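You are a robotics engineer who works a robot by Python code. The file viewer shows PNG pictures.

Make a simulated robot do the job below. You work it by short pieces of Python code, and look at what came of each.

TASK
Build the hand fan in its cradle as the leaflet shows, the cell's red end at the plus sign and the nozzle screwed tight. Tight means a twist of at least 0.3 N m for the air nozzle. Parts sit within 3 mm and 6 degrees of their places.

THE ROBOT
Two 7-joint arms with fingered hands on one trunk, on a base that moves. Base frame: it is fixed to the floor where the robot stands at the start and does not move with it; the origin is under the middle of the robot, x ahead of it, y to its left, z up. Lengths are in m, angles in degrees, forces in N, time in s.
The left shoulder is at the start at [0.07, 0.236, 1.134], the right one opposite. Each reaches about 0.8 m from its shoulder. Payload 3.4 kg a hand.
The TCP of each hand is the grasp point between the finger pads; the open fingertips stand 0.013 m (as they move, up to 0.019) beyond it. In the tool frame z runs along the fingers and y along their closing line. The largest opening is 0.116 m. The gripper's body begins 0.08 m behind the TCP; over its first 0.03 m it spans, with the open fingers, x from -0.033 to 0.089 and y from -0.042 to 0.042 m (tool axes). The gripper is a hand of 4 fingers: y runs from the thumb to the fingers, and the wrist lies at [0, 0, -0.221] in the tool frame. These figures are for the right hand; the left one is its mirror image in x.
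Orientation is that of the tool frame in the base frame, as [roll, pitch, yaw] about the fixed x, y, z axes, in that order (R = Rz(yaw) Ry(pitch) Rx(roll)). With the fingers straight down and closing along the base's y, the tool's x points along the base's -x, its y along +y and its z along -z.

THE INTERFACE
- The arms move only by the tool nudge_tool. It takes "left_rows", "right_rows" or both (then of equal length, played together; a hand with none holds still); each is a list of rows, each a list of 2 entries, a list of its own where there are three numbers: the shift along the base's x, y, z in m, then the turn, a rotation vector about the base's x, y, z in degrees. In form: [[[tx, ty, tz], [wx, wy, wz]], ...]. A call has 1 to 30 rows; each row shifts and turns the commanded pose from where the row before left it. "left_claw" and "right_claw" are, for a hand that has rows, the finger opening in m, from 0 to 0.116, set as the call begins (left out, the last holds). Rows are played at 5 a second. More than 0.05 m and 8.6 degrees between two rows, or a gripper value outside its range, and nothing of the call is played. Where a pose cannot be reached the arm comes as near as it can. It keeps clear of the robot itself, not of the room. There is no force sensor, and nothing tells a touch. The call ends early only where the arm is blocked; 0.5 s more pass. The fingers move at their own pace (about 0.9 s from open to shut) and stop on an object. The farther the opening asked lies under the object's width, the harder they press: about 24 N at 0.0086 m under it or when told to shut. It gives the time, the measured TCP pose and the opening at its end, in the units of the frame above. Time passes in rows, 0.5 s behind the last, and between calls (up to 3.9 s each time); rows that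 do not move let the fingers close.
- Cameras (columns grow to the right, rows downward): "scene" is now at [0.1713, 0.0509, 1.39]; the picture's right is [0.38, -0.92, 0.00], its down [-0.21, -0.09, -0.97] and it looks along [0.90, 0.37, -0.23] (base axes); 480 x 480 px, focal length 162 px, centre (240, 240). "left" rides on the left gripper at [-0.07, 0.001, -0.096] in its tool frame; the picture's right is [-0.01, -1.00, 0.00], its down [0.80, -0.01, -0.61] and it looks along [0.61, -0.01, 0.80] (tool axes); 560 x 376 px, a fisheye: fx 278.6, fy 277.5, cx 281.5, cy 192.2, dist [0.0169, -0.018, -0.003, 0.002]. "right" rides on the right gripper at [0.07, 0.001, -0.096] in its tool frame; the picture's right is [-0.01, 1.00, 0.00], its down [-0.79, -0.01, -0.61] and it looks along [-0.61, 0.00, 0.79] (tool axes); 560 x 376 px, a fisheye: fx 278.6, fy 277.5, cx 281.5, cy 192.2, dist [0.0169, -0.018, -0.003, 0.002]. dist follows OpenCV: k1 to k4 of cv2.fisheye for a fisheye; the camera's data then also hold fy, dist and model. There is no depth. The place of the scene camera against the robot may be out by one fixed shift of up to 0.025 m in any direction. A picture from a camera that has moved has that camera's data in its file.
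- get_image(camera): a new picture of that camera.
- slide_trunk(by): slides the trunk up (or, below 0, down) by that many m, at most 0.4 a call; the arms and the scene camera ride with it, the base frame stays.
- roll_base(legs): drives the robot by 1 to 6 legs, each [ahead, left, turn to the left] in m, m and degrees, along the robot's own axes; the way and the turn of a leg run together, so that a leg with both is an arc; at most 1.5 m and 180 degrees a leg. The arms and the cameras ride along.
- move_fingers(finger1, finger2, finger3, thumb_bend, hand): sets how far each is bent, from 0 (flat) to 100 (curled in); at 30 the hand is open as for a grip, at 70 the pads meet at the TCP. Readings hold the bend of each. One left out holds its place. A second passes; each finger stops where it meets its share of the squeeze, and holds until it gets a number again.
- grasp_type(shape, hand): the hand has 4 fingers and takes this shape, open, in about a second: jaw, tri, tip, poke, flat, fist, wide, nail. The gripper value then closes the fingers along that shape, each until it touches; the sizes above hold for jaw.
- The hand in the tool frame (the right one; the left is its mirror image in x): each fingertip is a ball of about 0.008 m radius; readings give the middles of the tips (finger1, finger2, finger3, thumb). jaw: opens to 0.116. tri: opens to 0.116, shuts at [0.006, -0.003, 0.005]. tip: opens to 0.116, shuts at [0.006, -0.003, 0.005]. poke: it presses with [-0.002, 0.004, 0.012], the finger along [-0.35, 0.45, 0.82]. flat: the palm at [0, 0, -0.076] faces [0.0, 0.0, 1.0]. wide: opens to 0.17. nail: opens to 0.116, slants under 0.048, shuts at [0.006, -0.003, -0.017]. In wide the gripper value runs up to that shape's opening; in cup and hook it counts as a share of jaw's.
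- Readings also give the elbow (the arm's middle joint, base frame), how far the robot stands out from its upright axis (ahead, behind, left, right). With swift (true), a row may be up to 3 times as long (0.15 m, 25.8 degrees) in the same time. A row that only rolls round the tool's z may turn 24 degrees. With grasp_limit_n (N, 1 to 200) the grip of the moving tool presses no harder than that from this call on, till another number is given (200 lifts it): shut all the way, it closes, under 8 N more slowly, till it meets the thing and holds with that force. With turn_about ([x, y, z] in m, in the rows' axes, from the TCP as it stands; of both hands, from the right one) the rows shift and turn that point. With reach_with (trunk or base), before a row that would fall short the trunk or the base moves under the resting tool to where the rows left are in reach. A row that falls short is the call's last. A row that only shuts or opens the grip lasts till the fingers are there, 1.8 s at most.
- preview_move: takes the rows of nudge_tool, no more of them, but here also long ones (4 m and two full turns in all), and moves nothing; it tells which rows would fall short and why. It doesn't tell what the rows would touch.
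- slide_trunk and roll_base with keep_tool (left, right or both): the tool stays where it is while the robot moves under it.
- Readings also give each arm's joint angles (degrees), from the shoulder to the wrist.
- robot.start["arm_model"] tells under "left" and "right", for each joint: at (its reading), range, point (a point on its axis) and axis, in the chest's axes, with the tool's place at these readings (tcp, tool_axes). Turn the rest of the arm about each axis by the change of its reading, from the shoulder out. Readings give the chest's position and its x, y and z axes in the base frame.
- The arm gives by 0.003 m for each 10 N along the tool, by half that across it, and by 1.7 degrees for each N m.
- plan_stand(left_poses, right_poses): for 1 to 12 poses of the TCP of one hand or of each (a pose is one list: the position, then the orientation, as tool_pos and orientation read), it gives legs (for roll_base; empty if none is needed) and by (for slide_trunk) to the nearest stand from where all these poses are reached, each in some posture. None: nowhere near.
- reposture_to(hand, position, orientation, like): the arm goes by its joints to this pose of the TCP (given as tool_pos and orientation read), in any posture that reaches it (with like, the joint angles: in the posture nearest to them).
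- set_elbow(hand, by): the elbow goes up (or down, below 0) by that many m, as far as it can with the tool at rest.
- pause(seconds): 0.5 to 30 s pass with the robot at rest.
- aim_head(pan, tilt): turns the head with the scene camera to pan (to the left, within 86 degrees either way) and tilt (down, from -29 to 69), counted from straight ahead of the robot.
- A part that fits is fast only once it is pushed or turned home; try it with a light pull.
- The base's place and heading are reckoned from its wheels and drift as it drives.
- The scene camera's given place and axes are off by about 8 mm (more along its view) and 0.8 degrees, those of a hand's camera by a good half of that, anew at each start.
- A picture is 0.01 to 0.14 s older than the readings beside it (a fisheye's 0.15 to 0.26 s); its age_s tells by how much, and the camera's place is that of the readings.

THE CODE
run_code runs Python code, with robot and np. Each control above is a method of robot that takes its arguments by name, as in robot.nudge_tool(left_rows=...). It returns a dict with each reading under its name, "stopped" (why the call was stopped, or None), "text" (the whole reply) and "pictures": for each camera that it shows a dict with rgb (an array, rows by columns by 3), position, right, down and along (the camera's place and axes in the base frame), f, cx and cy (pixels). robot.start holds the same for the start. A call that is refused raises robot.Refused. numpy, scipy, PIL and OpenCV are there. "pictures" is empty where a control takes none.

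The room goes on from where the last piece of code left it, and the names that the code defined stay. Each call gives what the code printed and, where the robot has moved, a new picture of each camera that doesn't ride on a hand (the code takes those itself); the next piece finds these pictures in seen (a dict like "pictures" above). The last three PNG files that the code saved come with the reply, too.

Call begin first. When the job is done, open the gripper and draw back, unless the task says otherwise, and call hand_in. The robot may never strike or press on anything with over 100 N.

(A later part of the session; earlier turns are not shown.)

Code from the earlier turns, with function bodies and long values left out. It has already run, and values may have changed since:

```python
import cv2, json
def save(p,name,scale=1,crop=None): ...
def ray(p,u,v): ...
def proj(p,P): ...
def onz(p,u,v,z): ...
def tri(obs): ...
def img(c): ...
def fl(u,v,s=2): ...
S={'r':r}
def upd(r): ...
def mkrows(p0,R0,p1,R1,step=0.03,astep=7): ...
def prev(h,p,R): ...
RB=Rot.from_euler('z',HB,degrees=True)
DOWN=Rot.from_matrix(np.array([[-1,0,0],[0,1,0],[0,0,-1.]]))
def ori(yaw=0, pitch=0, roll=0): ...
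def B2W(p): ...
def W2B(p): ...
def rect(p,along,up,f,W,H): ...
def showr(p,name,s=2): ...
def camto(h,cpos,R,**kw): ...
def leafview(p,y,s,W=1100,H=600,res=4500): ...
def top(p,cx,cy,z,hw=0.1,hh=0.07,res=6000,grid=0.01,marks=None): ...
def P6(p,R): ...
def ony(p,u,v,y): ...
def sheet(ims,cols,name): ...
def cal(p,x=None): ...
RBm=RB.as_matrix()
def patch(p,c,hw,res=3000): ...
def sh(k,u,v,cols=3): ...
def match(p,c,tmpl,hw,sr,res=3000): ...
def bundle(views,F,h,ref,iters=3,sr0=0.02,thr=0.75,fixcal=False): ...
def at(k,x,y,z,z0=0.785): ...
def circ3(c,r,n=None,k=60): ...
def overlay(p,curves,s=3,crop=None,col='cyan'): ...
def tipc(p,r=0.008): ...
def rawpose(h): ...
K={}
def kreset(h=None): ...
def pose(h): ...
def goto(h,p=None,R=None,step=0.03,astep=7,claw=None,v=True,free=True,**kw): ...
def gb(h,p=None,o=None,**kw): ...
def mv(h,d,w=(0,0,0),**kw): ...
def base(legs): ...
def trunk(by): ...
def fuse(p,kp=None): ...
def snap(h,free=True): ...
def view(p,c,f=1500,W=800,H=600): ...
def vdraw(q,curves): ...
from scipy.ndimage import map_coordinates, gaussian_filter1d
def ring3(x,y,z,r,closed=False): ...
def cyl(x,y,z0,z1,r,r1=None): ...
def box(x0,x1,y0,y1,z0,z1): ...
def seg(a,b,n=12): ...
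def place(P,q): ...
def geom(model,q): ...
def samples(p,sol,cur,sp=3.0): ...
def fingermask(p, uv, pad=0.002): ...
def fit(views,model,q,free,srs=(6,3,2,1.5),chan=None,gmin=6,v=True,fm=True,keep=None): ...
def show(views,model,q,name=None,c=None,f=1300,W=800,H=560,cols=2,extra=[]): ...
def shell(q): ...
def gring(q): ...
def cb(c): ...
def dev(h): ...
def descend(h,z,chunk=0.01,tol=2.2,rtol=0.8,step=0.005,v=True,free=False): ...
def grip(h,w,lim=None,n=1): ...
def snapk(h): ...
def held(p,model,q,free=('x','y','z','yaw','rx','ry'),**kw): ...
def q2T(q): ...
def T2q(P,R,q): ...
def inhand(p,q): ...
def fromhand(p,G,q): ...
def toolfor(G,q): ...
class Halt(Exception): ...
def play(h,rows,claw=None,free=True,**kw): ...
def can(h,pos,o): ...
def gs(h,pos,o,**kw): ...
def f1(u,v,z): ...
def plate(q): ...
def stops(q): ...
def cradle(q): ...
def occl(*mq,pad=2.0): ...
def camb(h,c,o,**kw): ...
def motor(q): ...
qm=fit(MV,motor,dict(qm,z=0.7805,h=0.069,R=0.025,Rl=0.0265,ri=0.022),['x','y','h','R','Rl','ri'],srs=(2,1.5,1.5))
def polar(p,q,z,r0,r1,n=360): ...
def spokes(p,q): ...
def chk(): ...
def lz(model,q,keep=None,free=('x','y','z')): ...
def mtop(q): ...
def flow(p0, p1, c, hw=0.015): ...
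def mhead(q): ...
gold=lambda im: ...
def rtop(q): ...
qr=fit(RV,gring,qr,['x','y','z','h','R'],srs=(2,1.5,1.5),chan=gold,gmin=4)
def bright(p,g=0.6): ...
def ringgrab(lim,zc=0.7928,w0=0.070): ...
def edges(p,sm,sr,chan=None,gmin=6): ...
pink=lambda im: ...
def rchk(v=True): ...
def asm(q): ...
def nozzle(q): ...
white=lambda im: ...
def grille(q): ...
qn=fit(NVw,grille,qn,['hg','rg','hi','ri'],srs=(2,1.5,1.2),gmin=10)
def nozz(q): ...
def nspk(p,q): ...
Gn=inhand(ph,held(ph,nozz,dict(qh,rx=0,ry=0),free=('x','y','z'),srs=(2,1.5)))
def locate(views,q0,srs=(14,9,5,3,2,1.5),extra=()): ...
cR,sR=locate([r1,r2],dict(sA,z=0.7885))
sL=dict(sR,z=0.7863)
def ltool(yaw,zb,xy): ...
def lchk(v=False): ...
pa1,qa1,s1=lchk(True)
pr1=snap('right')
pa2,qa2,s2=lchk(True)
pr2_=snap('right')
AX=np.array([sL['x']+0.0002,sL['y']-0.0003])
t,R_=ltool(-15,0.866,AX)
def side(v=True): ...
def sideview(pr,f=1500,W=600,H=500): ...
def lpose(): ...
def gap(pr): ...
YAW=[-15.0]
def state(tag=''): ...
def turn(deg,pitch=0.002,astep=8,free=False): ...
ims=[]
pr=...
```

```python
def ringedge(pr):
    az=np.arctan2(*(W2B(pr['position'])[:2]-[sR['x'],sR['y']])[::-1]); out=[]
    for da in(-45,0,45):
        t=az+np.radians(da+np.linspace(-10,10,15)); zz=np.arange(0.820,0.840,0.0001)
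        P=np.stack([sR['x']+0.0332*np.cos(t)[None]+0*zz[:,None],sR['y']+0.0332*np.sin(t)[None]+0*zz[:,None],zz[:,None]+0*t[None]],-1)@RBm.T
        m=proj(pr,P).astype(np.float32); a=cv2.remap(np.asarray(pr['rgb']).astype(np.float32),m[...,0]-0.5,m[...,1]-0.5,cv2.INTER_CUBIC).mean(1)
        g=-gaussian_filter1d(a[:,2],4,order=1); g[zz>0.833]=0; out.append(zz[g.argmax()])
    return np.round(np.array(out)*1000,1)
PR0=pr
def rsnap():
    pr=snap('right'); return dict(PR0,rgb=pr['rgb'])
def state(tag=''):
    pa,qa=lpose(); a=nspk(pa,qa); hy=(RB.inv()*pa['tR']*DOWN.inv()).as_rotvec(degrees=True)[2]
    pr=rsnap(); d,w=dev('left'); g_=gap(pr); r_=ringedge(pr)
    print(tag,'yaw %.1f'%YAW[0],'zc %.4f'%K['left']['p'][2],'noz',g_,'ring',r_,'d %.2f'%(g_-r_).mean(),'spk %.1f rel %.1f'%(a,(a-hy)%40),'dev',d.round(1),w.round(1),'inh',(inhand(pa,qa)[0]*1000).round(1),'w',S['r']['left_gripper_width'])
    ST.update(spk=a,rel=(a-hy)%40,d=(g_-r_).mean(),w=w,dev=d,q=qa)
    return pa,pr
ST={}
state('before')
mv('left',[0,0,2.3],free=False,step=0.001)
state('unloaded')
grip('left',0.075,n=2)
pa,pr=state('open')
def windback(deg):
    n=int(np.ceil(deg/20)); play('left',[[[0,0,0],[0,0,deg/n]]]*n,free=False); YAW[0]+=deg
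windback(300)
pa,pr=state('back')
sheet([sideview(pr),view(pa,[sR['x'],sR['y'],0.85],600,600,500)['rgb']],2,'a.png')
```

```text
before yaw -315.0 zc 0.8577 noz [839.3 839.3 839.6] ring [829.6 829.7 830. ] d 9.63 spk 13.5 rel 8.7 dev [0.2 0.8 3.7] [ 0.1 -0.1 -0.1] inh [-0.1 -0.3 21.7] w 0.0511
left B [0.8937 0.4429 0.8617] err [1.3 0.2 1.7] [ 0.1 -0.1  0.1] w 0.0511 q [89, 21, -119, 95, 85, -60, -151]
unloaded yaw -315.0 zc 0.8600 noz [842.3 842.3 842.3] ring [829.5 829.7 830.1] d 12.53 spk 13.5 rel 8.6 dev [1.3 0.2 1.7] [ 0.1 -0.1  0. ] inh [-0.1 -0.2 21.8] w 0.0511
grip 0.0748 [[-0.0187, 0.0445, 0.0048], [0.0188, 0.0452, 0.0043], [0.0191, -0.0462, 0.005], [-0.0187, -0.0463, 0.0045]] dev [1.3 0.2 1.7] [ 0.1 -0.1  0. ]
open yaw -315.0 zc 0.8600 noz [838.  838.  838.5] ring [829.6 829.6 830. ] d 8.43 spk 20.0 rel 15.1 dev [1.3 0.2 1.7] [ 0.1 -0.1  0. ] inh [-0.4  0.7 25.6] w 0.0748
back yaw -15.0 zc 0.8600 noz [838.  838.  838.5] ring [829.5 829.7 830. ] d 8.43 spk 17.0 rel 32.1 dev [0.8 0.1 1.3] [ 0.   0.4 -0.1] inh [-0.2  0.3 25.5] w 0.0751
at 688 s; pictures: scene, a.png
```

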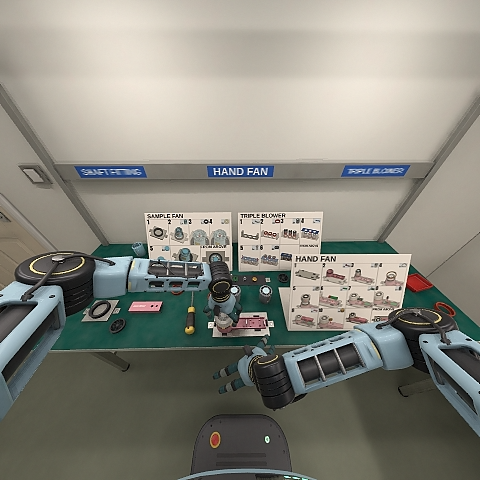

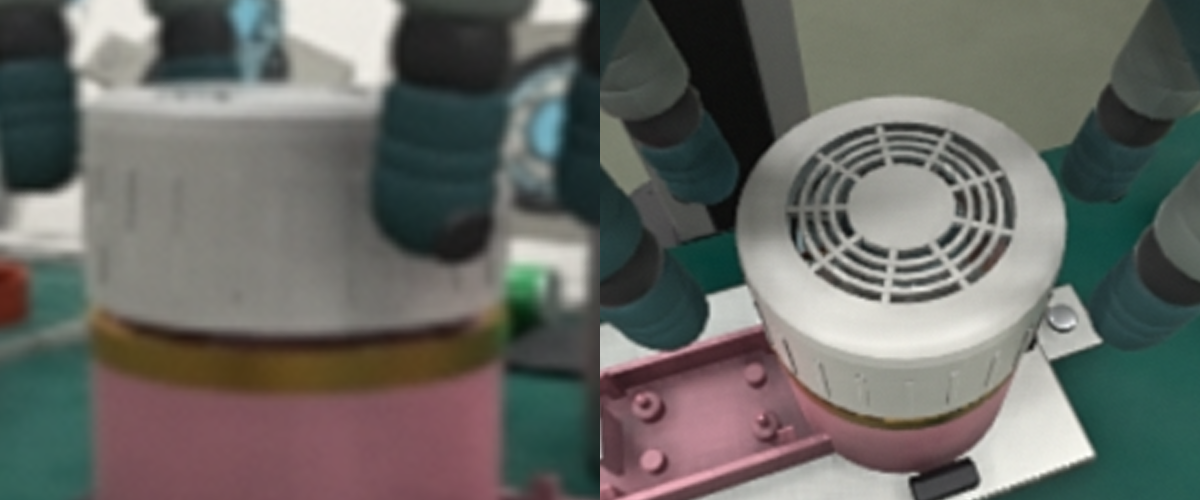

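```python
ih=inhand(pa,ST['q'])[0]; e=W2B(pa['tR'].apply([ih[0],ih[1],0]))*1000; print(e)
mv('left',[e[0],e[1],-3.5],free=False,step=0.002)
state('lowered')
grip('left',0.0,lim=15,n=3)
state('gripped')
mv('left',[0,0,-1.5],free=False,step=0.001)
pa,pr=state('pressed'); ims=[sideview(pr)]
for i in range(5):
    rel0=ST['rel']; turn(-60); pa,pr=state(); ims.append(sideview(pr))
    if abs(ST['w'][2])>0.8 or abs((ST['rel']-rel0+20)%40-20)>2.5: break
sheet(ims,3,'a.png')
```

```text
[ 0.2952  0.23   -0.0021]
left B [0.8934 0.4451 0.8581] err [0.6 2.2 1.6] [ 0.   0.4 -0.1] w 0.0751 q [80, 24, -109, 95, 79, -67, 146]
lowered yaw -15.0 zc 0.8565 noz [838.1 838.  838.5] ring [829.6 829.6 830. ] d 8.47 spk 17.0 rel 32.2 dev [-0.2  1.3  3.1] [ 0.   0.4 -0.1] inh [-0.4 -0.1 22.8] w 0.0751
grip 0.0508 [[-0.0191, 0.0343, 0.0052], [0.0186, 0.0326, 0.0048], [0.0195, -0.0325, 0.0048], [-0.0192, -0.0332, 0.0038]] dev [-0.2  1.3  2.8] [ 0.1  0.3 -0.1]
gripped yaw -15.0 zc 0.8565 noz [838.1 838.5 838.6] ring [829.7 829.8 830.3] d 8.47 spk 17.0 rel 32.2 dev [-0.2  1.3  2.8] [ 0.1  0.3 -0.1] inh [-0.4  0.1 22.5] w 0.0508
left B [0.8924 0.4444 0.8587] err [-0.4  1.4  3.7] [ 0.1  0.2 -0.1] w 0.0508 q [80, 24, -109, 95, 78, -67, 146]
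pressed yaw -15.0 zc 0.8550 noz [838.  838.  838.4] ring [829.6 829.7 830. ] d 8.37 spk 17.0 rel 32.2 dev [-0.5  1.4  3.7] [ 0.1  0.2 -0.1] inh [-0.4  0.2 22.3] w 0.0508
 yaw -75.0 zc 0.8547 noz [837.9 837.9 838.1] ring [829.7 829.7 830. ] d 8.17 spk 37.0 rel 32.2 dev [ 0.7 -0.   3.5] [-0.1 -0.1 -0.1] inh [-0.3  0.2 22.3] w 0.0508
 yaw -135.0 zc 0.8544 noz [837.6 837.6 837.6] ring [829.7 829.7 830. ] d 7.80 spk 17.0 rel 32.0 dev [ 0.8 -0.3  3.4] [-0.  -0.2  0.1] inh [-0.3  0.2 22.3] w 0.0508
 yaw -195.0 zc 0.8540 noz [837.2 837.1 837.3] ring [829.6 829.7 830. ] d 7.43 spk 37.0 rel 32.1 dev [0.8 1.  4.2] [-0.1  0.1  0. ] inh [-0.2  0.1 22.2] w 0.0508
 yaw -255.0 zc 0.8537 noz [837.8 837.7 837.7] ring [830.4 830.5 830.6] d 7.23 spk 17.0 rel 31.9 dev [1.2 0.6 4.4] [-0.   0.3  0.2] inh [-0.3  0.2 22.4] w 0.0508
 yaw -315.0 zc 0.8534 noz [837.3 837.1 837.3] ring [830.2 830.4 830.5] d 6.87 spk 37.0 rel 32.0 dev [1.3 0.6 4.2] [0.  0.2 0.1] inh [-0.4  0.2 22.3] w 0.0508
at 710 s; pictures: scene, a.png
```

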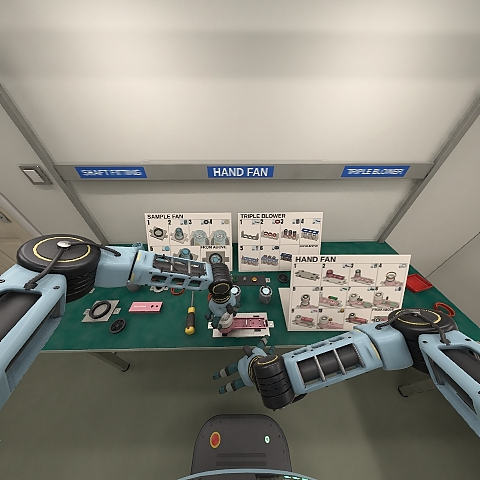

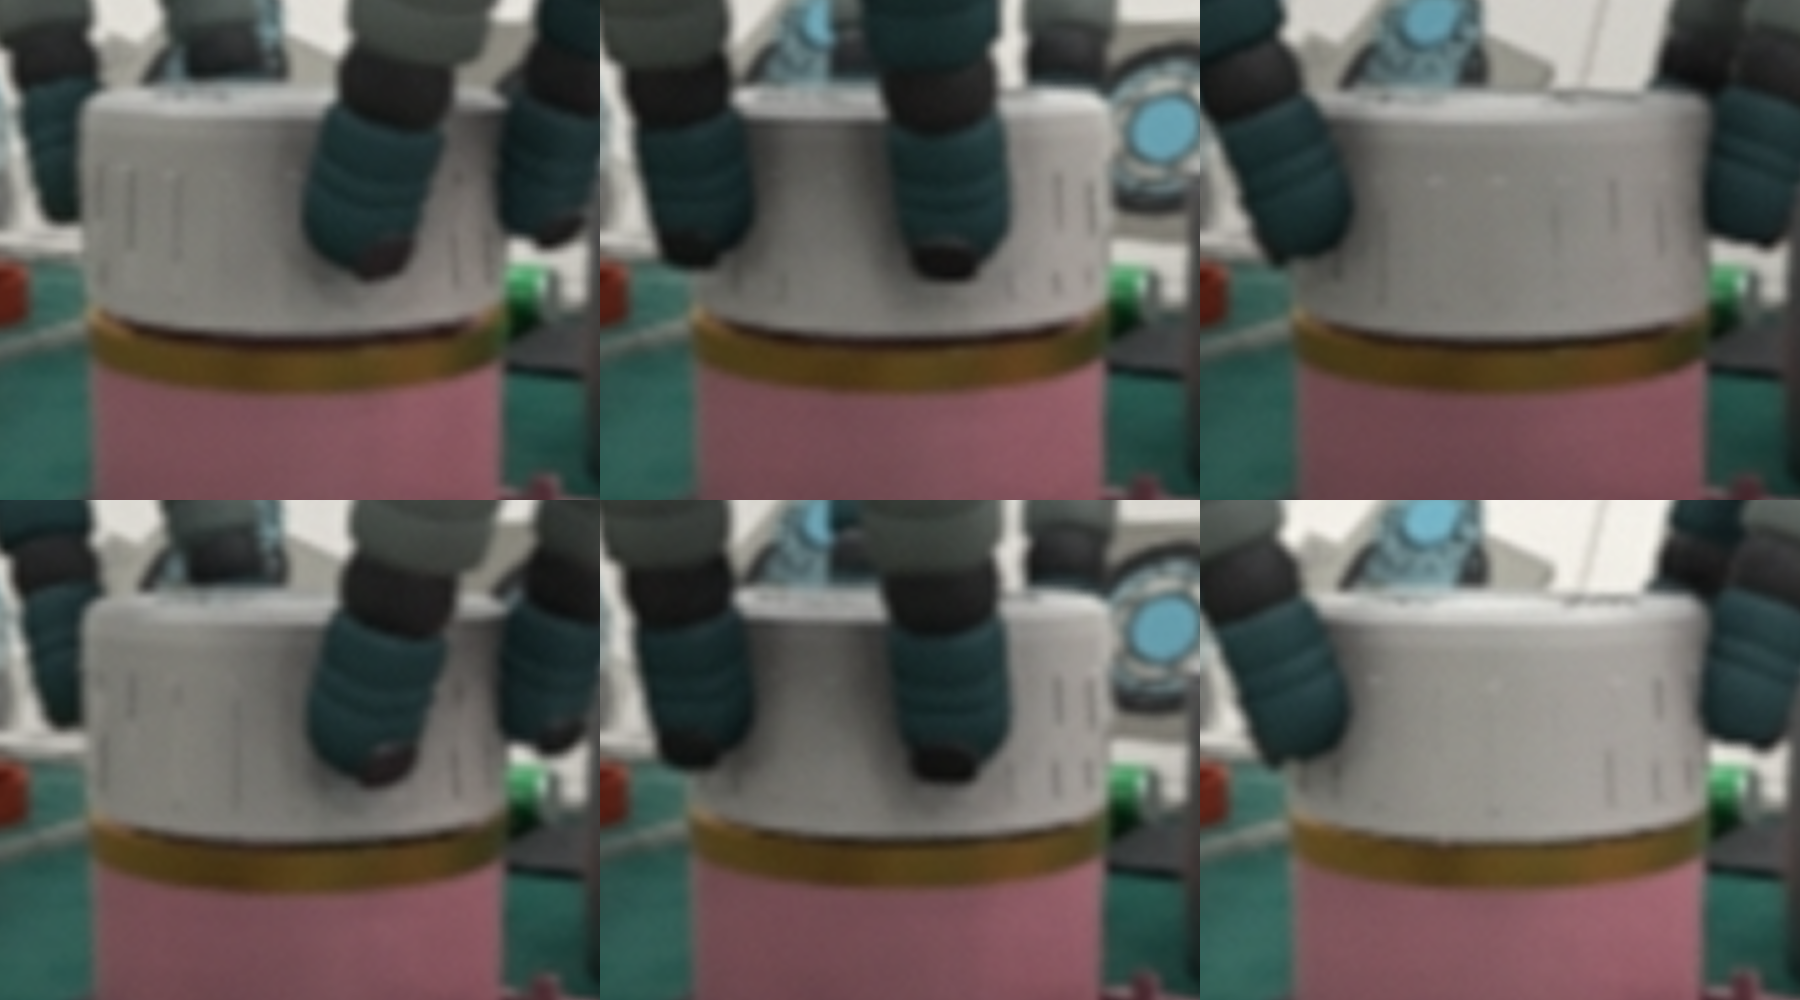

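```python
grip('left',0.075,n=2)
state('open')
windback(225)
pa,pr=state('back')
ih=inhand(pa,ST['q'])[0]; e=W2B(pa['tR'].apply([ih[0],ih[1],0]))*1000; print(e)
mv('left',[e[0],e[1],0],free=False,step=0.002)
grip('left',0.0,lim=15,n=3)
mv('left',[0,0,-2.0],free=False,step=0.001)
pa,pr=state('pressed'); w0=ST['w'][2]; rel0=ST['rel']
for i in range(14):
    turn(-8,astep=4); pa,pr=state()
    if abs(ST['w'][2]-w0)>0.35 or abs((ST['rel']-rel0+20)%40-20)>1.5: break
sheet([sideview(pr),view(pa,[sR['x'],sR['y'],0.85],600,600,500)['rgb']],2,'a.png')
```

```text
grip 0.0749 [[-0.0181, 0.0463, 0.0053], [0.0192, 0.0446, 0.0055], [0.0187, -0.0464, 0.0052], [-0.0193, -0.0458, 0.0044]] dev [1.2 0.6 4.6] [ 0.1  0.3 -0. ]
open yaw -315.0 zc 0.8534 noz [836.6 836.7 836.7] ring [829.7 829.7 830. ] d 6.87 spk 37.0 rel 32.1 dev [1.2 0.6 4.5] [ 0.1  0.3 -0. ] inh [-0.4  0.1 23.2] w 0.0749
back yaw -90.0 zc 0.8534 noz [836.6 836.7 836.6] ring [829.7 829.7 830. ] d 6.83 spk 37.0 rel 7.1 dev [0.2 1.2 5.5] [ 0.1 -0.1 -0.1] inh [-1.   0.1 22.8] w 0.0749
[ 0.0677 -0.9887 -0.0017]
left B [0.8924 0.4427 0.8581] err [-0.4  0.8  4.7] [ 0.1 -0.1 -0.1] w 0.0749 q [84, 23, -114, 95, 81, -64, 72]
grip 0.0507 [[-0.0195, 0.0331, 0.0046], [0.0187, 0.0344, 0.0045], [0.019, -0.0336, 0.0041], [-0.0187, -0.0337, 0.0039]] dev [0.3 1.  3.6] [ 0.1 -0.2 -0.1]
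left B [0.893  0.4429 0.8567] err [0.2 0.9 5.3] [ 0.1 -0.2 -0.1] w 0.0509 q [84, 23, -114, 94, 81, -64, 72]
pressed yaw -90.0 zc 0.8514 noz [836.7 836.8 836.7] ring [829.7 829.7 830. ] d 6.93 spk 37.5 rel 7.7 dev [0.2 0.8 5.3] [ 0.1 -0.2 -0.1] inh [ 0.7  0.3 22.4] w 0.0509
 yaw -98.0 zc 0.8513 noz [836.5 836.6 836.6] ring [829.7 829.7 830. ] d 6.77 spk 29.5 rel 7.7 dev [0.1 0.9 5.3] [ 0.3 -0.2 -0.1] inh [ 0.7  0.3 22.3] w 0.0509
 yaw -106.0 zc 0.8513 noz [836.6 836.5 836.5] ring [829.7 829.7 829.9] d 6.77 spk 21.5 rel 7.7 dev [-0.   0.9  5.2] [ 0.2 -0.3 -0.1] inh [ 0.7  0.2 22.3] w 0.0509
 yaw -114.0 zc 0.8512 noz [836.5 836.4 836.5] ring [829.7 829.7 829.9] d 6.70 spk 14.0 rel 7.9 dev [-0.1  1.   5.3] [ 0.1 -0.3  0.2] inh [ 0.7  0.2 22.3] w 0.0509
 yaw -122.0 zc 0.8512 noz [836.5 836.2 836.4] ring [829.7 829.7 829.9] d 6.60 spk 6.0 rel 8.1 dev [-0.3  0.4  4.3] [ 0.  -0.2 -0. ] inh [ 0.8  0.1 22.2] w 0.0509
 yaw -130.0 zc 0.8511 noz [836.4 836.1 836.3] ring [829.8 829.7 829.9] d 6.47 spk 38.0 rel 7.7 dev [-0.3  0.4  4.2] [ 0.1 -0.3  0.4] inh [ 0.8  0.  22.1] w 0.0509
at 730 s; pictures: scene, a.png
```

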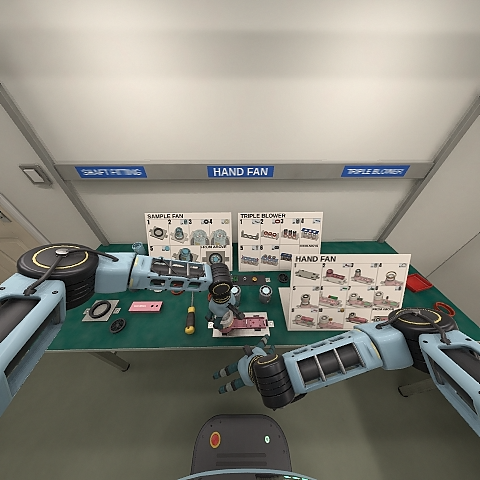

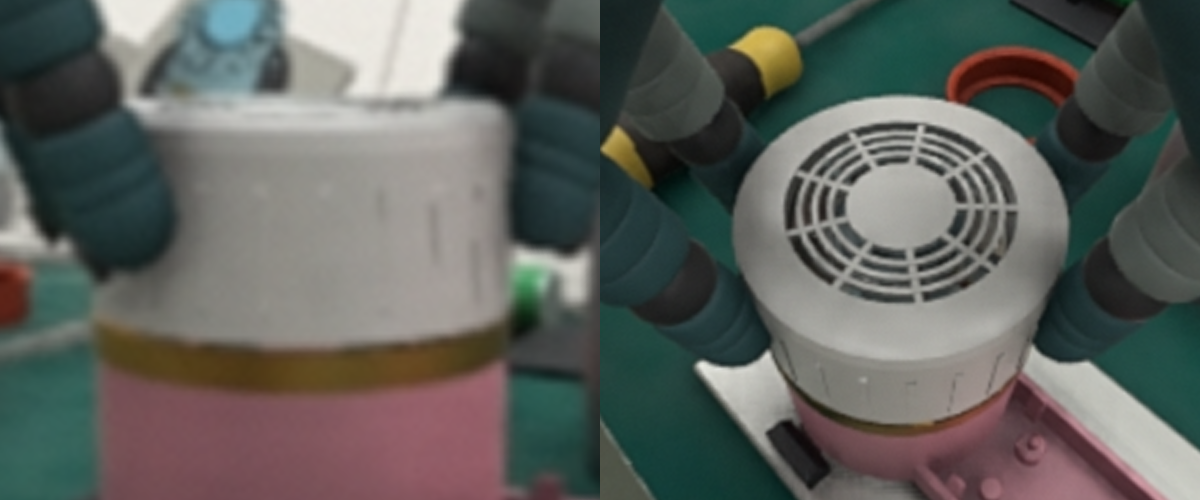

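```python
for i in range(8):
    turn(-3,astep=1.5); pa,pr=state(); print('   q',S['r']['left_joint angles'],S['r']['left_orientation'])
    if abs(ST['w'][2]-w0)>1.05 or abs((ST['rel']-rel0+20)%40-20)>2.5: break
sheet([sideview(pr),view(pa,[sR['x'],sR['y']-0.03,0.83],450,600,500)['rgb']],2,'a.png')
```

```text
yaw -133.0 zc 0.8511 noz [836.3 836.1 836.3] ring [829.8 829.7 829.8] d 6.47 spk 35.0 rel 7.8 dev [-0.4  0.6  4.2] [-0.1 -0.3  0.3] inh [ 0.8  0.  22.1] w 0.0509
   q [84.9, 22.8, -115.2, 94.9, 81.9, -63.4, 30.0] [179.8, -0.1, 54.2]
 yaw -136.0 zc 0.8511 noz [836.4 836.1 836.3] ring [829.7 829.7 829.8] d 6.53 spk 31.5 rel 7.6 dev [-0.2  0.4  4.1] [-0.  -0.2 -0. ] inh [ 0.8 -0.  22. ] w 0.0509
   q [84.9, 22.7, -115.1, 94.7, 82.2, -63.5, 26.5] [179.9, -0.1, 50.9]
 yaw -139.0 zc 0.8511 noz [836.3 836.1 836.3] ring [829.7 829.7 829.9] d 6.47 spk 28.5 rel 7.7 dev [-0.2  0.4  4.2] [-0.  -0.1 -0.1] inh [ 0.8 -0.1 22.1] w 0.0509
   q [84.9, 22.7, -115.1, 94.7, 82.3, -63.5, 23.4] [180.0, 0.0, 47.8]
 yaw -142.0 zc 0.8511 noz [836.3 836.1 836.3] ring [829.7 829.7 829.9] d 6.47 spk 25.5 rel 7.7 dev [-0.3  0.4  4.1] [-0.1 -0.1 -0.1] inh [ 0.7 -0.1 22. ] w 0.0509
   q [85.9, 22.3, -116.2, 94.8, 83.1, -62.8, 20.6] [179.9, 0.0, 44.8]
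 yaw -145.0 zc 0.8511 noz [836.2 836.1 836.4] ring [829.7 829.7 830. ] d 6.43 spk 23.0 rel 7.9 dev [-0.3  0.4  4.1] [-0.  -0.1  0.2] inh [ 0.8 -0.  22. ] w 0.0509
   q [85.9, 22.3, -116.1, 94.8, 83.1, -62.8, 17.7] [180.0, 0.0, 42.1]
 yaw -148.0 zc 0.8510 noz [836.2 836.1 836.3] ring [829.7 829.7 829.9] d 6.43 spk 20.0 rel 7.9 dev [-0.3  0.5  4.2] [ 0.1 -0.1  0.2] inh [ 0.8 -0.1 22. ] w 0.0509
   q [85.9, 22.3, -116.1, 94.8, 83.1, -62.8, 14.8] [-179.9, -0.1, 39.1]
 yaw -151.0 zc 0.8510 noz [836.2 836.1 836.3] ring [829.8 829.7 829.9] d 6.40 spk 16.5 rel 7.6 dev [-0.4  0.6  4.2] [ 0.   0.1 -0. ] inh [ 0.8 -0.  22. ] w 0.0509
   q [85.8, 22.3, -116.1, 94.8, 83.1, -62.9, 11.5] [-179.9, 0.1, 35.9]
 yaw -154.0 zc 0.8510 noz [836.2 836.1 836.3] ring [829.8 829.7 829.9] d 6.40 spk 13.5 rel 7.7 dev [-0.4  0.6  4.1] [ 0.1 -0.  -0.1] inh [ 0.8 -0.  22. ] w 0.0509
   q [85.8, 22.3, -116.1, 94.8, 83.1, -62.9, 8.6] [-179.9, 0.0, 32.8]
at 745 s; pictures: scene, a.png
```

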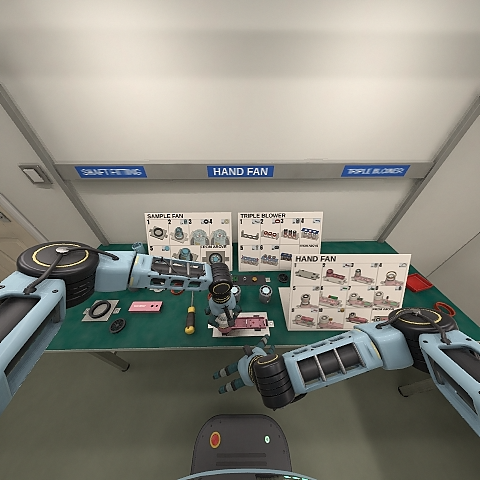

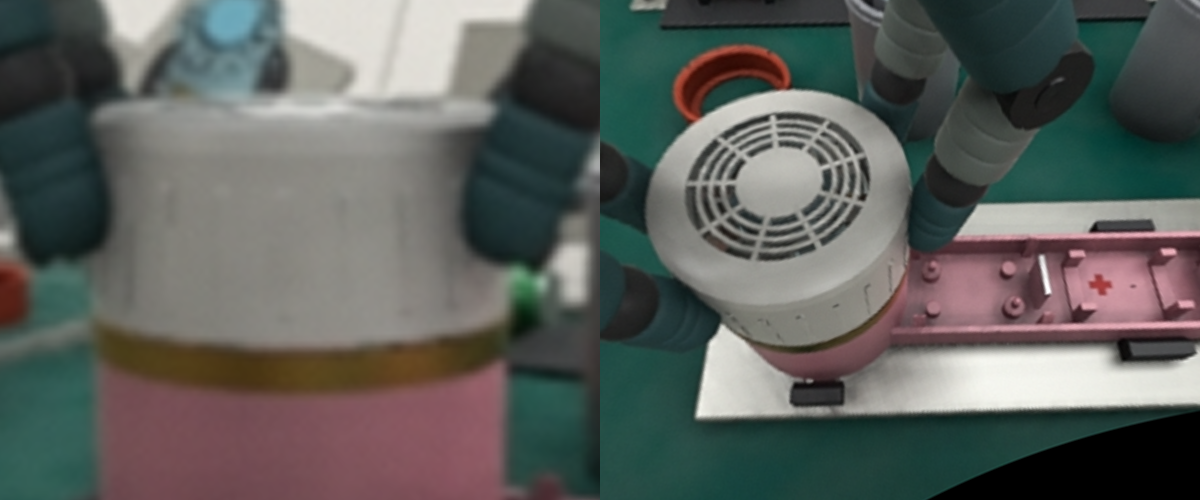

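```python
for i in range(24):
    turn(-5,astep=2.5); pa,pr=state()
    if abs(ST['w'][2]-w0)>0.75 or abs((ST['rel']-rel0+20)%40-20)>1.2: break
sheet([sideview(pr),view(pa,[sR['x'],sR['y']-0.03,0.83],450,600,500)['rgb']],2,'a.png')
```

```text
yaw -159.0 zc 0.8510 noz [836.2 836.1 836.2] ring [829.8 829.7 829.9] d 6.37 spk 9.0 rel 7.9 dev [-0.3  0.7  4.1] [ 0.1 -0.   0.2] inh [ 0.8  0.  22. ] w 0.0509
 yaw -164.0 zc 0.8510 noz [836.1 836.  836.2] ring [829.8 829.7 829.9] d 6.30 spk 4.0 rel 8.0 dev [-0.4  0.8  4.1] [ 0.1 -0.   0.1] inh [ 0.8  0.  22. ] w 0.0509
 yaw -169.0 zc 0.8509 noz [836.2 836.  836.1] ring [829.8 829.7 829.8] d 6.33 spk 39.0 rel 8.0 dev [-0.4  0.8  4.1] [-0.  -0.2  0.1] inh [ 0.9  0.1 22. ] w 0.0511
 yaw -174.0 zc 0.8509 noz [836.7 836.8 836.4] ring [830.3 830.4 830.1] d 6.37 spk 34.0 rel 8.0 dev [0.1 0.9 4.4] [-0.1 -0.2  0.1] inh [ 0.7  0.  22.1] w 0.0511
 yaw -179.0 zc 0.8509 noz [836.1 836.  836. ] ring [829.9 829.7 829.7] d 6.27 spk 29.0 rel 8.0 dev [-0.4  0.7  4.1] [-0.1 -0.2  0.1] inh [ 0.9  0.  22. ] w 0.0511
 yaw -184.0 zc 0.8508 noz [836.1 836.  836. ] ring [829.8 829.7 829.7] d 6.30 spk 24.0 rel 7.8 dev [0.4 1.3 4.3] [-0.1  0.1  0.3] inh [ 0.9  0.  21.9] w 0.0511
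 yaw -189.0 zc 0.8508 noz [836. 836. 836.] ring [829.8 829.7 829.7] d 6.27 spk 19.0 rel 8.0 dev [0.4 1.4 4.5] [-0.2  0.1  0.1] inh [ 0.9  0.  22. ] w 0.0511
 yaw -194.0 zc 0.8508 noz [836.6 836.3 836.1] ring [830.4 830.2 829.9] d 6.17 spk 13.5 rel 7.7 dev [1.2 1.3 5.6] [-0.2  0.1 -0.1] inh [ 0.7  0.  22. ] w 0.0511
 yaw -199.0 zc 0.8508 noz [836.  836.  835.8] ring [830.  829.7 829.7] d 6.13 spk 9.0 rel 7.8 dev [0.9 1.4 5.3] [-0.2  0.1  0.3] inh [ 0.8  0.1 21.9] w 0.0511
 yaw -204.0 zc 0.8507 noz [836.  836.  835.7] ring [829.9 829.6 829.7] d 6.17 spk 4.0 rel 8.1 dev [0.8 1.4 5.5] [-0.2 -0.1 -0. ] inh [ 0.9  0.1 22. ] w 0.0511
 yaw -209.0 zc 0.8507 noz [836.  836.  835.8] ring [829.9 829.7 829.7] d 6.17 spk 39.0 rel 8.0 dev [0.8 1.5 5.4] [-0.3 -0.   0.1] inh [ 0.8  0.1 22. ] w 0.0511
 yaw -214.0 zc 0.8507 noz [836.1 836.  835.7] ring [830.  829.6 829.6] d 6.20 spk 34.0 rel 7.9 dev [0.9 1.4 5.4] [-0.2  0.1  0.2] inh [ 0.8  0.  21.9] w 0.0511
 yaw -219.0 zc 0.8506 noz [836.  835.9 835.7] ring [829.9 829.7 829.7] d 6.10 spk 29.0 rel 7.8 dev [0.9 1.6 5.4] [-0.2  0.2  0.3] inh [ 0.8  0.1 21.9] w 0.0511
 yaw -224.0 zc 0.8506 noz [835.9 835.9 835.7] ring [830.  829.7 829.7] d 6.03 spk 24.0 rel 8.0 dev [1.  1.7 5.3] [-0.2  0.1  0.1] inh [ 0.7  0.1 21.7] w 0.0511
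 yaw -229.0 zc 0.8506 noz [835.9 835.9 835.7] ring [829.9 829.7 829.7] d 6.07 spk 18.5 rel 7.7 dev [1.1 1.8 5.4] [-0.3  0.2 -0.1] inh [ 0.7  0.1 21.8] w 0.0511
 yaw -234.0 zc 0.8506 noz [836.  835.8 835.5] ring [830.  829.6 829.5] d 6.07 spk 14.0 rel 7.9 dev [1.1 1.7 5.3] [-0.2  0.2  0.2] inh [ 0.8 -0.  21.9] w 0.0511
 yaw -239.0 zc 0.8505 noz [835.9 835.8 835.5] ring [830.  829.6 829.5] d 6.03 spk 8.5 rel 7.8 dev [-0.1  0.4  6.4] [-0.3  0.1 -0.2] inh [ 0.8  0.1 21.8] w 0.0511
 yaw -244.0 zc 0.8505 noz [835.8 835.8 835.5] ring [829.9 829.6 829.7] d 5.97 spk 4.0 rel 8.0 dev [0.  0.5 6.4] [-0.2  0.2  0.1] inh [ 0.8  0.  21.9] w 0.0511
 yaw -249.0 zc 0.8505 noz [835.9 835.7 835.4] ring [830.  829.6 829.5] d 5.97 spk 39.0 rel 7.8 dev [0.1 0.5 6.3] [-0.2  0.1  0.3] inh [ 0.8  0.1 21.8] w 0.0511
 yaw -254.0 zc 0.8505 noz [835.8 835.7 835.4] ring [830.  829.6 829.5] d 5.93 spk 34.0 rel 7.9 dev [0.2 0.5 6.4] [-0.2  0.3  0.2] inh [ 0.8  0.1 22. ] w 0.0511
 yaw -259.0 zc 0.8504 noz [835.8 835.6 835.4] ring [830.  829.6 829.6] d 5.87 spk 29.0 rel 8.0 dev [0.2 0.5 6.4] [0.  0.3 0.1] inh [ 0.8  0.1 21.9] w 0.0511
 yaw -264.0 zc 0.8504 noz [835.9 835.6 835.3] ring [830.  829.6 829.5] d 5.90 spk 24.0 rel 8.0 dev [0.4 0.6 6.4] [0.  0.3 0.1] inh [ 0.8  0.1 21.9] w 0.0511
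 yaw -269.0 zc 0.8504 noz [835.5 835.3 835.4] ring [829.6 829.6 829.6] d 5.80 spk 19.0 rel 8.0 dev [-0.2  0.5  6.4] [0.  0.2 0.1] inh [ 0.9  0.1 22. ] w 0.0511
 yaw -274.0 zc 0.8503 noz [835.5 835.2 835.3] ring [829.6 829.6 829.5] d 5.77 spk 14.0 rel 7.9 dev [-0.2  0.5  6.5] [0.1 0.2 0.2] inh [ 0.9  0.1 21.9] w 0.0511
at 794 s; pictures: scene, a.png
```

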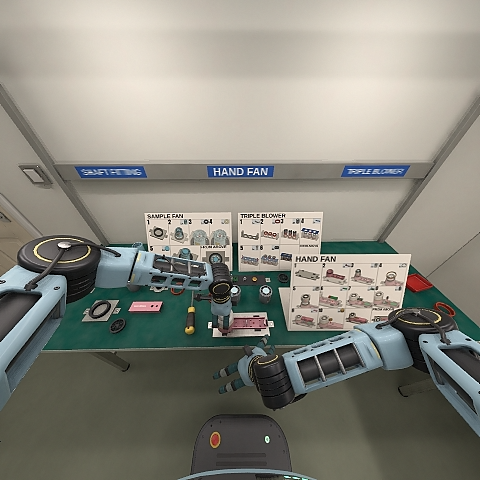

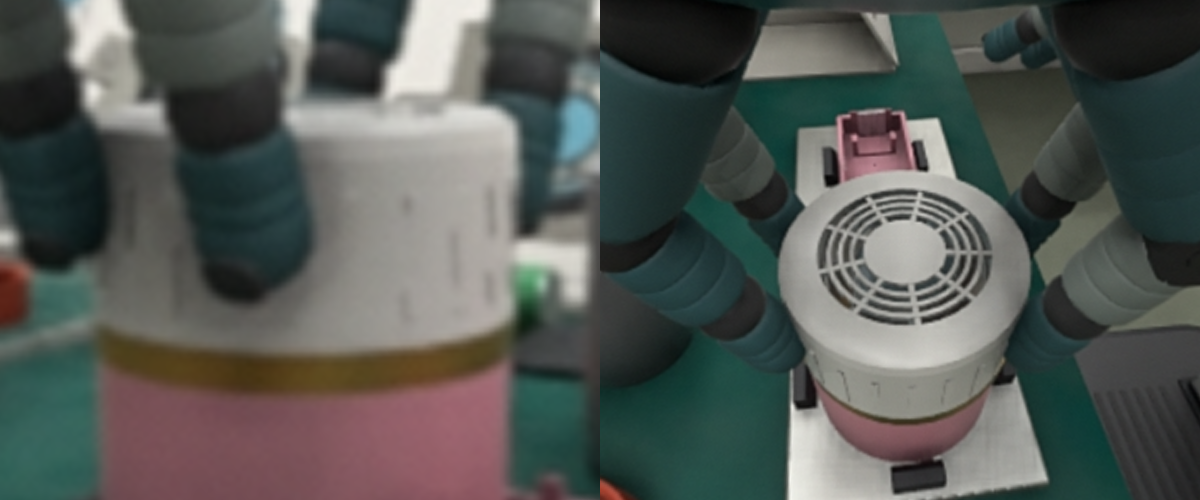

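```python
grip('left',0.075,n=2)
state('open')
windback(170)
pa,pr=state('back')
ih=inhand(pa,ST['q'])[0]; e=W2B(pa['tR'].apply([ih[0],ih[1],0]))*1000; print(e)
mv('left',[e[0],e[1],0],free=False,step=0.002)
K['left']['p']=snap('left',False)['tp']
grip('left',0.0,lim=15,n=3)
mv('left',[0,0,-2.5],free=False,step=0.001)
pa,pr=state('pressed'); w0=ST['w'][2]; rel0=ST['rel']
for i in range(32):
    turn(-5,astep=2.5,pitch=0.004); pa,pr=state()
    if abs(ST['w'][2]-w0)>0.75 or abs((ST['rel']-rel0+20)%40-20)>1.2: break
sheet([sideview(pr),view(pa,[sR['x'],sR['y']-0.03,0.83],450,600,500)['rgb']],2,'a.png')
```

```text
grip 0.0739 [[-0.0192, 0.0457, 0.0039], [0.0187, 0.0458, 0.0042], [0.0193, -0.0461, 0.0043], [-0.0191, -0.0457, 0.0043]] dev [1.  1.4 5.1] [0.1 0.3 0.1]
open yaw -274.0 zc 0.8503 noz [835.5 835.3 835.4] ring [829.6 829.6 829.7] d 5.77 spk 14.0 rel 8.0 dev [1.  1.5 5.1] [0.1 0.3 0.1] inh [ 0.6  0.1 21.3] w 0.0739
back yaw -104.0 zc 0.8503 noz [835.5 835.3 835.4] ring [829.6 829.6 829.7] d 5.77 spk 14.0 rel 38.3 dev [1.6 1.1 6. ] [ 0.3  0.1 -0.2] inh [-0.4 -0.6 21.5] w 0.0738
[-0.6299 -0.2413  0.0006]
left B [0.8924 0.4425 0.8546] err [0.2 0.8 4.3] [ 0.3  0.1 -0.2] w 0.0738 q [83, 22, -113, 94, 81, -64, 58]
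grip 0.0506 [[-0.0189, 0.0339, 0.0039], [0.0186, 0.0345, 0.0054], [0.0189, -0.0334, 0.0038], [-0.0192, -0.032, 0.0042]] dev [ 0.5 -0.1 -0.2] [ 0.3  0.1 -0.2]
left B [0.8918 0.4427 0.8548] err [-0.1 -0.1  2.8] [ 0.3 -0.  -0.2] w 0.0504 q [83, 22, -113, 94, 81, -64, 58]
pressed yaw -104.0 zc 0.8520 noz [835.7 835.4 835.4] ring [829.8 829.6 829.7] d 5.80 spk 14.0 rel 38.3 dev [-0.1 -0.1  2.8] [ 0.3 -0.  -0.2] inh [ 0.3  1.  20.6] w 0.0504
 yaw -109.0 zc 0.8520 noz [835.6 835.3 835.3] ring [829.7 829.6 829.6] d 5.77 spk 9.0 rel 38.1 dev [-0.1  0.   2.7] [ 0.2 -0.2 -0. ] inh [ 0.3  1.  20.6] w 0.0504
 yaw -114.0 zc 0.8519 noz [835.6 835.3 835.3] ring [829.7 829.6 829.5] d 5.80 spk 4.5 rel 38.3 dev [-0.1  0.   2.8] [ 0.2 -0.1  0.3] inh [ 0.4  0.9 20.6] w 0.0504
 yaw -119.0 zc 0.8519 noz [835.5 835.2 835.3] ring [829.7 829.6 829.5] d 5.73 spk 39.5 rel 38.3 dev [-0.1  0.   2.7] [ 0.3 -0.1  0.3] inh [ 0.4  0.9 20.6] w 0.0507
 yaw -124.0 zc 0.8518 noz [835.5 835.2 835.2] ring [829.7 829.6 829.6] d 5.67 spk 34.0 rel 37.9 dev [-0.1  0.1  2.8] [ 0.2 -0.2  0.2] inh [ 0.4  0.9 20.6] w 0.0507
 yaw -129.0 zc 0.8517 noz [835.5 835.2 835.1] ring [829.8 829.5 829.4] d 5.70 spk 29.5 rel 38.4 dev [-0.1  0.1  2.9] [ 0.1 -0.1  0.2] inh [ 0.4  0.8 20.5] w 0.0507
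 yaw -134.0 zc 0.8517 noz [835.4 835.2 835.2] ring [829.6 829.6 829.5] d 5.70 spk 24.0 rel 38.0 dev [-0.1  0.3  2.8] [ 0.1 -0.1  0.1] inh [ 0.4  0.8 20.6] w 0.0507
 yaw -139.0 zc 0.8516 noz [835.1 835.2 835.4] ring [829.4 829.6 829.8] d 5.63 spk 19.5 rel 38.4 dev [0.4 1.  2. ] [ 0.1 -0.1  0.2] inh [ 0.8 -0.5 23. ] w 0.0465
 yaw -144.0 zc 0.8516 noz [835.1 835.2 835.4] ring [829.4 829.6 829.7] d 5.67 spk 15.0 rel 38.8 dev [0.5 1.  1.9] [-0.   0.2  0.3] inh [ 0.9 -0.6 23. ] w 0.0466
 yaw -149.0 zc 0.8515 noz [835.1 835.2 835.4] ring [829.4 829.6 829.8] d 5.63 spk 10.0 rel 38.9 dev [0.7 1.1 2.1] [-0.1  0.   0.2] inh [ 0.1 -0.6 19.9] w 0.0465
 yaw -154.0 zc 0.8515 noz [835.3 835.2 835.3] ring [829.6 829.5 829.6] d 5.70 spk 6.0 rel 39.6 dev [1.  0.8 2.1] [-0.1  0.1  0.5] inh [ 0.1 -0.6 19.8] w 0.0464
at 823 s; pictures: scene, a.png
```

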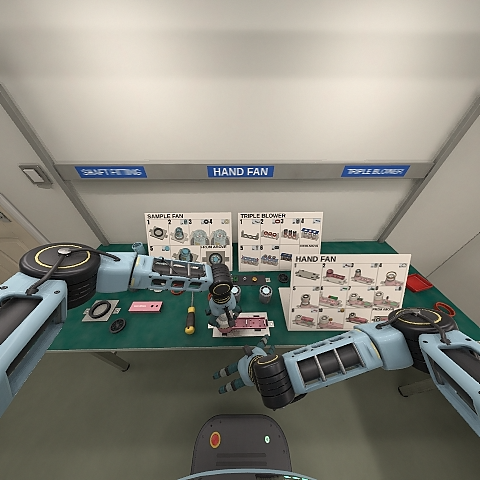

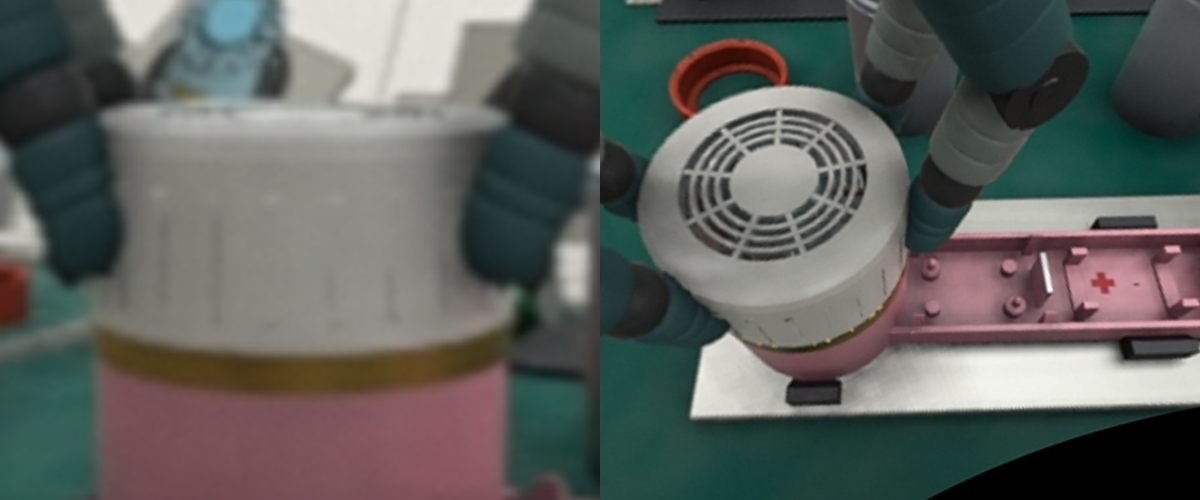

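```python
print(pa['tips'])
for i in range(6):
    turn(-2.5,astep=1.25,pitch=0.002); pa,pr=state(); 
    s1=fit([pa],shell,sL,['x','y','yaw'],srs=(3,2,1.5),keep=occl((nozzle,ST['q'])),chan=pink,gmin=5,v=False); print('    shell yaw %.2f'%s1['yaw'],pa['tips'][:,:2].round(4).tolist())
    if abs(ST['w'][2]-w0)>1.2 or abs((ST['rel']-rel0+20)%40-20)>6: break
sheet([sideview(pr),view(pa,[sR['x'],sR['y']-0.03,0.83],450,600,500)['rgb']],2,'a.png')
```

```text
[[-0.0187  0.0325  0.0041]
 [ 0.02    0.031   0.0036]
 [ 0.0189 -0.0309  0.0039]
 [-0.019  -0.0303  0.0044]]
 yaw -156.5 zc 0.8514 noz [835.2 835.2 835.4] ring [829.6 829.6 829.7] d 5.63 spk 3.5 rel 39.6 dev [0.8 0.8 2.2] [-0.2 -0.   0.5] inh [ 0.2 -0.6 19.9] w 0.0463
    shell yaw -87.26 [[-0.0187, 0.0325], [0.02, 0.031], [0.0189, -0.0309], [-0.019, -0.0303]]
 yaw -159.0 zc 0.8514 noz [835.2 835.2 835.4] ring [829.6 829.6 829.7] d 5.63 spk 1.0 rel 39.8 dev [1.  0.8 2.2] [-0.2 -0.   0.3] inh [ 0.2 -0.6 19.8] w 0.0462
    shell yaw -87.25 [[-0.0187, 0.0325], [0.02, 0.031], [0.0189, -0.0309], [-0.019, -0.0297]]
 yaw -161.5 zc 0.8514 noz [835.2 835.2 835.4] ring [829.6 829.6 829.7] d 5.63 spk 39.0 rel 40.0 dev [0.7 0.8 2.2] [-0.2 -0.   0.6] inh [ 0.2 -0.6 19.8] w 0.0459
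    shell yaw -87.32 [[-0.0187, 0.0325], [0.02, 0.031], [0.0189, -0.0309], [-0.019, -0.0297]]
 yaw -164.0 zc 0.8514 noz [835.3 835.2 835.4] ring [829.6 829.6 829.7] d 5.67 spk 37.0 rel 0.3 dev [0.9 0.7 2.1] [-0.3 -0.   0.8] inh [ 0.2 -0.7 19.8] w 0.0459
    shell yaw -87.23 [[-0.0187, 0.0325], [0.02, 0.031], [0.0189, -0.0309], [-0.019, -0.0297]]
 yaw -166.5 zc 0.8514 noz [835.3 835.2 835.4] ring [829.7 829.6 829.7] d 5.63 spk 34.5 rel 0.2 dev [0.9 0.7 2.1] [-0.2  0.   0.9] inh [ 0.2 -0.6 19.7] w 0.0459
    shell yaw -87.38 [[-0.0187, 0.0325], [0.02, 0.031], [0.0189, -0.0309], [-0.019, -0.0297]]
 yaw -169.0 zc 0.8514 noz [835.5 835.3 835.4] ring [829.8 829.6 829.7] d 5.70 spk 32.5 rel 0.7 dev [ 0.9 -0.4  2.1] [-0.3 -0.   0.9] inh [ 0.2 -0.7 19.8] w 0.0459
    shell yaw -87.39 [[-0.0187, 0.0325], [0.02, 0.031], [0.0189, -0.0309], [-0.019, -0.0297]]
at 834 s; pictures: scene, a.png
```

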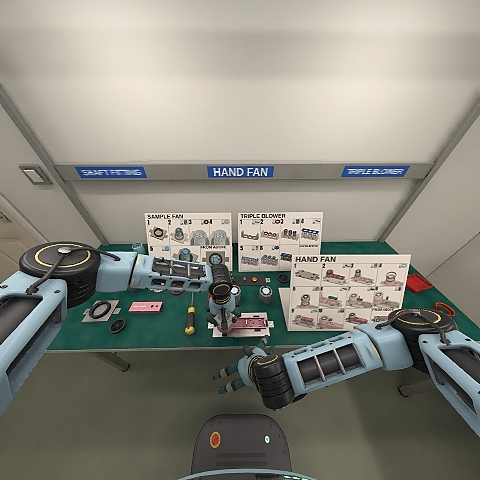

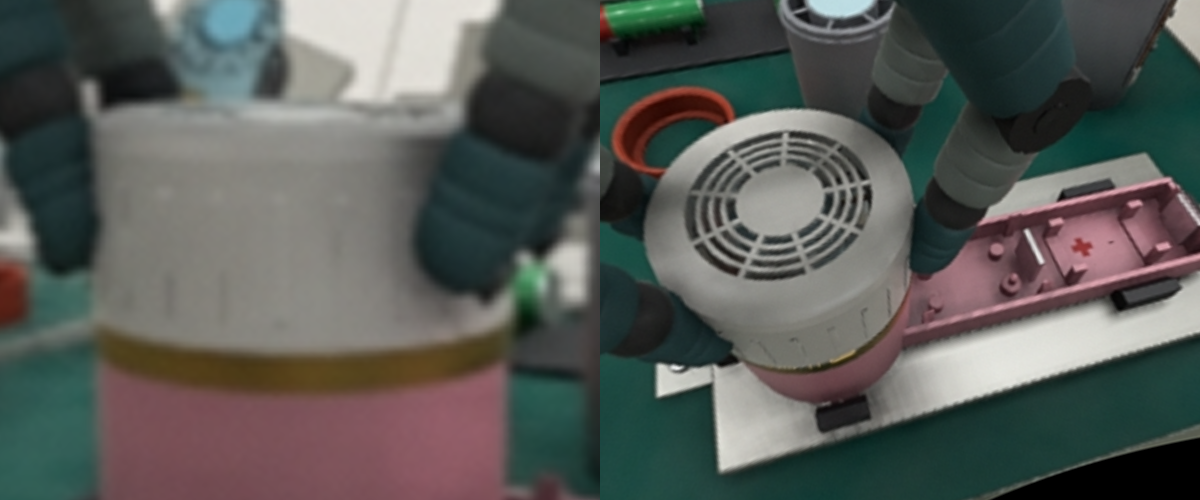

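```python
for i in range(6):
    turn(-2.5,astep=1.25,pitch=0.002); pa,pr=state(); 
    s1=fit([pa],shell,sL,['x','y','z','yaw'],srs=(3,2,1.5),keep=occl((nozzle,ST['q'])),chan=pink,gmin=5,v=False); print('    shell yaw %.2f z %.4f'%(s1['yaw'],s1['z']),pa['tips'][:,:2].round(4).tolist())
    if ST['w'][2]>1.25 or abs((ST['rel']-rel0+20)%40-20)>6: break
sheet([sideview(pr),view(pa,[sR['x'],sR['y']-0.06,0.81],450,600,500)['rgb']],2,'a.png')
```

```text
yaw -171.5 zc 0.8514 noz [835.4 835.2 835.4] ring [829.8 829.6 829.8] d 5.60 spk 30.0 rel 0.8 dev [ 0.7 -0.4  2.2] [-0.2  0.   0.8] inh [ 0.3 -0.6 19.8] w 0.0458
    shell yaw -87.45 z 0.7855 [[-0.0187, 0.0325], [0.02, 0.031], [0.0189, -0.0309], [-0.019, -0.0297]]
 yaw -174.0 zc 0.8514 noz [835.5 835.3 835.5] ring [829.8 829.6 829.8] d 5.70 spk 28.0 rel 1.0 dev [ 0.6 -0.3  2.2] [-0.2 -0.1  1.1] inh [ 0.3 -0.6 19.8] w 0.0458
    shell yaw -87.27 z 0.7857 [[-0.0187, 0.0325], [0.02, 0.031], [0.0189, -0.0309], [-0.019, -0.0297]]
 yaw -176.5 zc 0.8513 noz [835.3 835.2 835.5] ring [829.7 829.6 829.9] d 5.60 spk 25.5 rel 1.0 dev [ 1.9 -0.4  1.8] [-0.2 -0.1  1.1] inh [ 0.4 -0.6 19.9] w 0.0458
    shell yaw -87.35 z 0.7853 [[-0.0187, 0.0325], [0.02, 0.031], [0.0189, -0.0309], [-0.019, -0.0297]]
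 yaw -179.0 zc 0.8513 noz [835.4 835.2 835.5] ring [829.8 829.6 829.8] d 5.63 spk 23.0 rel 1.1 dev [ 2.1 -0.4  1.8] [-0.3 -0.2  1. ] inh [ 0.2 -0.6 19.8] w 0.0458
    shell yaw -87.21 z 0.7856 [[-0.0187, 0.0325], [0.02, 0.031], [0.0189, -0.0309], [-0.019, -0.0297]]
 yaw -181.5 zc 0.8513 noz [835.4 835.2 835.4] ring [829.8 829.6 829.7] d 5.63 spk 21.0 rel 1.5 dev [ 2.3 -0.4  1.7] [-0.2 -0.1  1.1] inh [ 0.1 -0.6 19.9] w 0.0458
    shell yaw -87.32 z 0.7855 [[-0.0187, 0.0325], [0.02, 0.031], [0.0189, -0.0309], [-0.019, -0.0297]]
 yaw -184.0 zc 0.8513 noz [835.3 835.3 835.5] ring [829.7 829.6 829.8] d 5.67 spk 18.5 rel 1.6 dev [ 2.  -0.4  1.8] [-0.2 -0.   1. ] inh [ 0.1 -0.6 19.8] w 0.0458
    shell yaw -87.47 z 0.7855 [[-0.0187, 0.0325], [0.02, 0.031], [0.0189, -0.0309], [-0.019, -0.0297]]
at 845 s; pictures: scene, a.png
```

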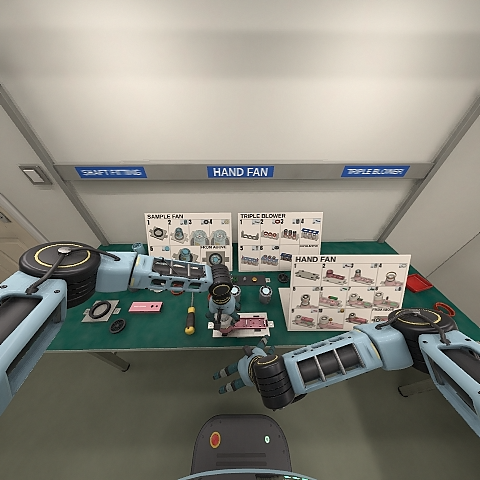

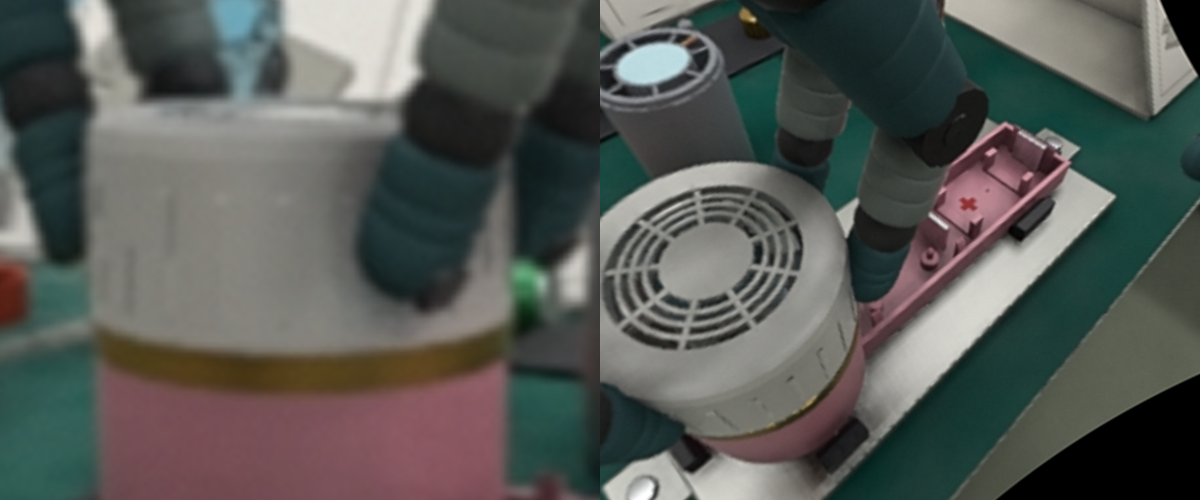

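```python
print(S['r']['left_orientation'],S['r']['left_joint angles'])
grip('left',0.075,n=3)
pa,pr=state('open'); print(S['r']['left_orientation'],S['r']['left_joint angles'])
# free-air lag with the same small clockwise steps, for the baseline
L=[]
for i in range(6):
    turn(-2.5,astep=1.25,pitch=0); upd(robot.pause(seconds=1.0)); L.append(dev('left')[1][2])
print('free lag',np.round(L,2),np.mean(L))
pa,pr=state('free')
```

```text
[179.9, 0.0, 3.9] [85.8, 22.0, -117.0, 94.5, 82.9, -61.7, -20.1]
grip 0.0748 [[-0.0186, 0.0452, 0.0047], [0.0182, 0.0462, 0.005], [0.0189, -0.0465, 0.0039], [-0.0192, -0.0459, 0.0041]] dev [ 0.3 -1.7  1.4] [-0.3 -0.  -0.1]
open yaw -184.0 zc 0.8513 noz [835.2 835.2 835.4] ring [829.5 829.6 829.6] d 5.70 spk 15.0 rel 39.2 dev [ 0.3 -1.7  1.4] [-0.3 -0.  -0.1] inh [ 1.6 -1.1 23.1] w 0.0748
[179.8, 0.0, 2.8] [85.7, 21.9, -117.0, 94.4, 83.0, -61.7, -21.3]
free lag [ 0.3  0.   0.   0.3 -0.1 -0. ] 0.08355860652974305
free yaw -199.0 zc 0.8513 noz [835.1 835.2 835.1] ring [829.5 829.6 829.6] d 5.57 spk 19.5 rel 18.6 dev [ 1.1 -0.5  1.3] [-0.3 -0.1 -0. ] inh [-0.1 -1.1 19.3] w 0.0748
at 859 s; pictures: scene
```

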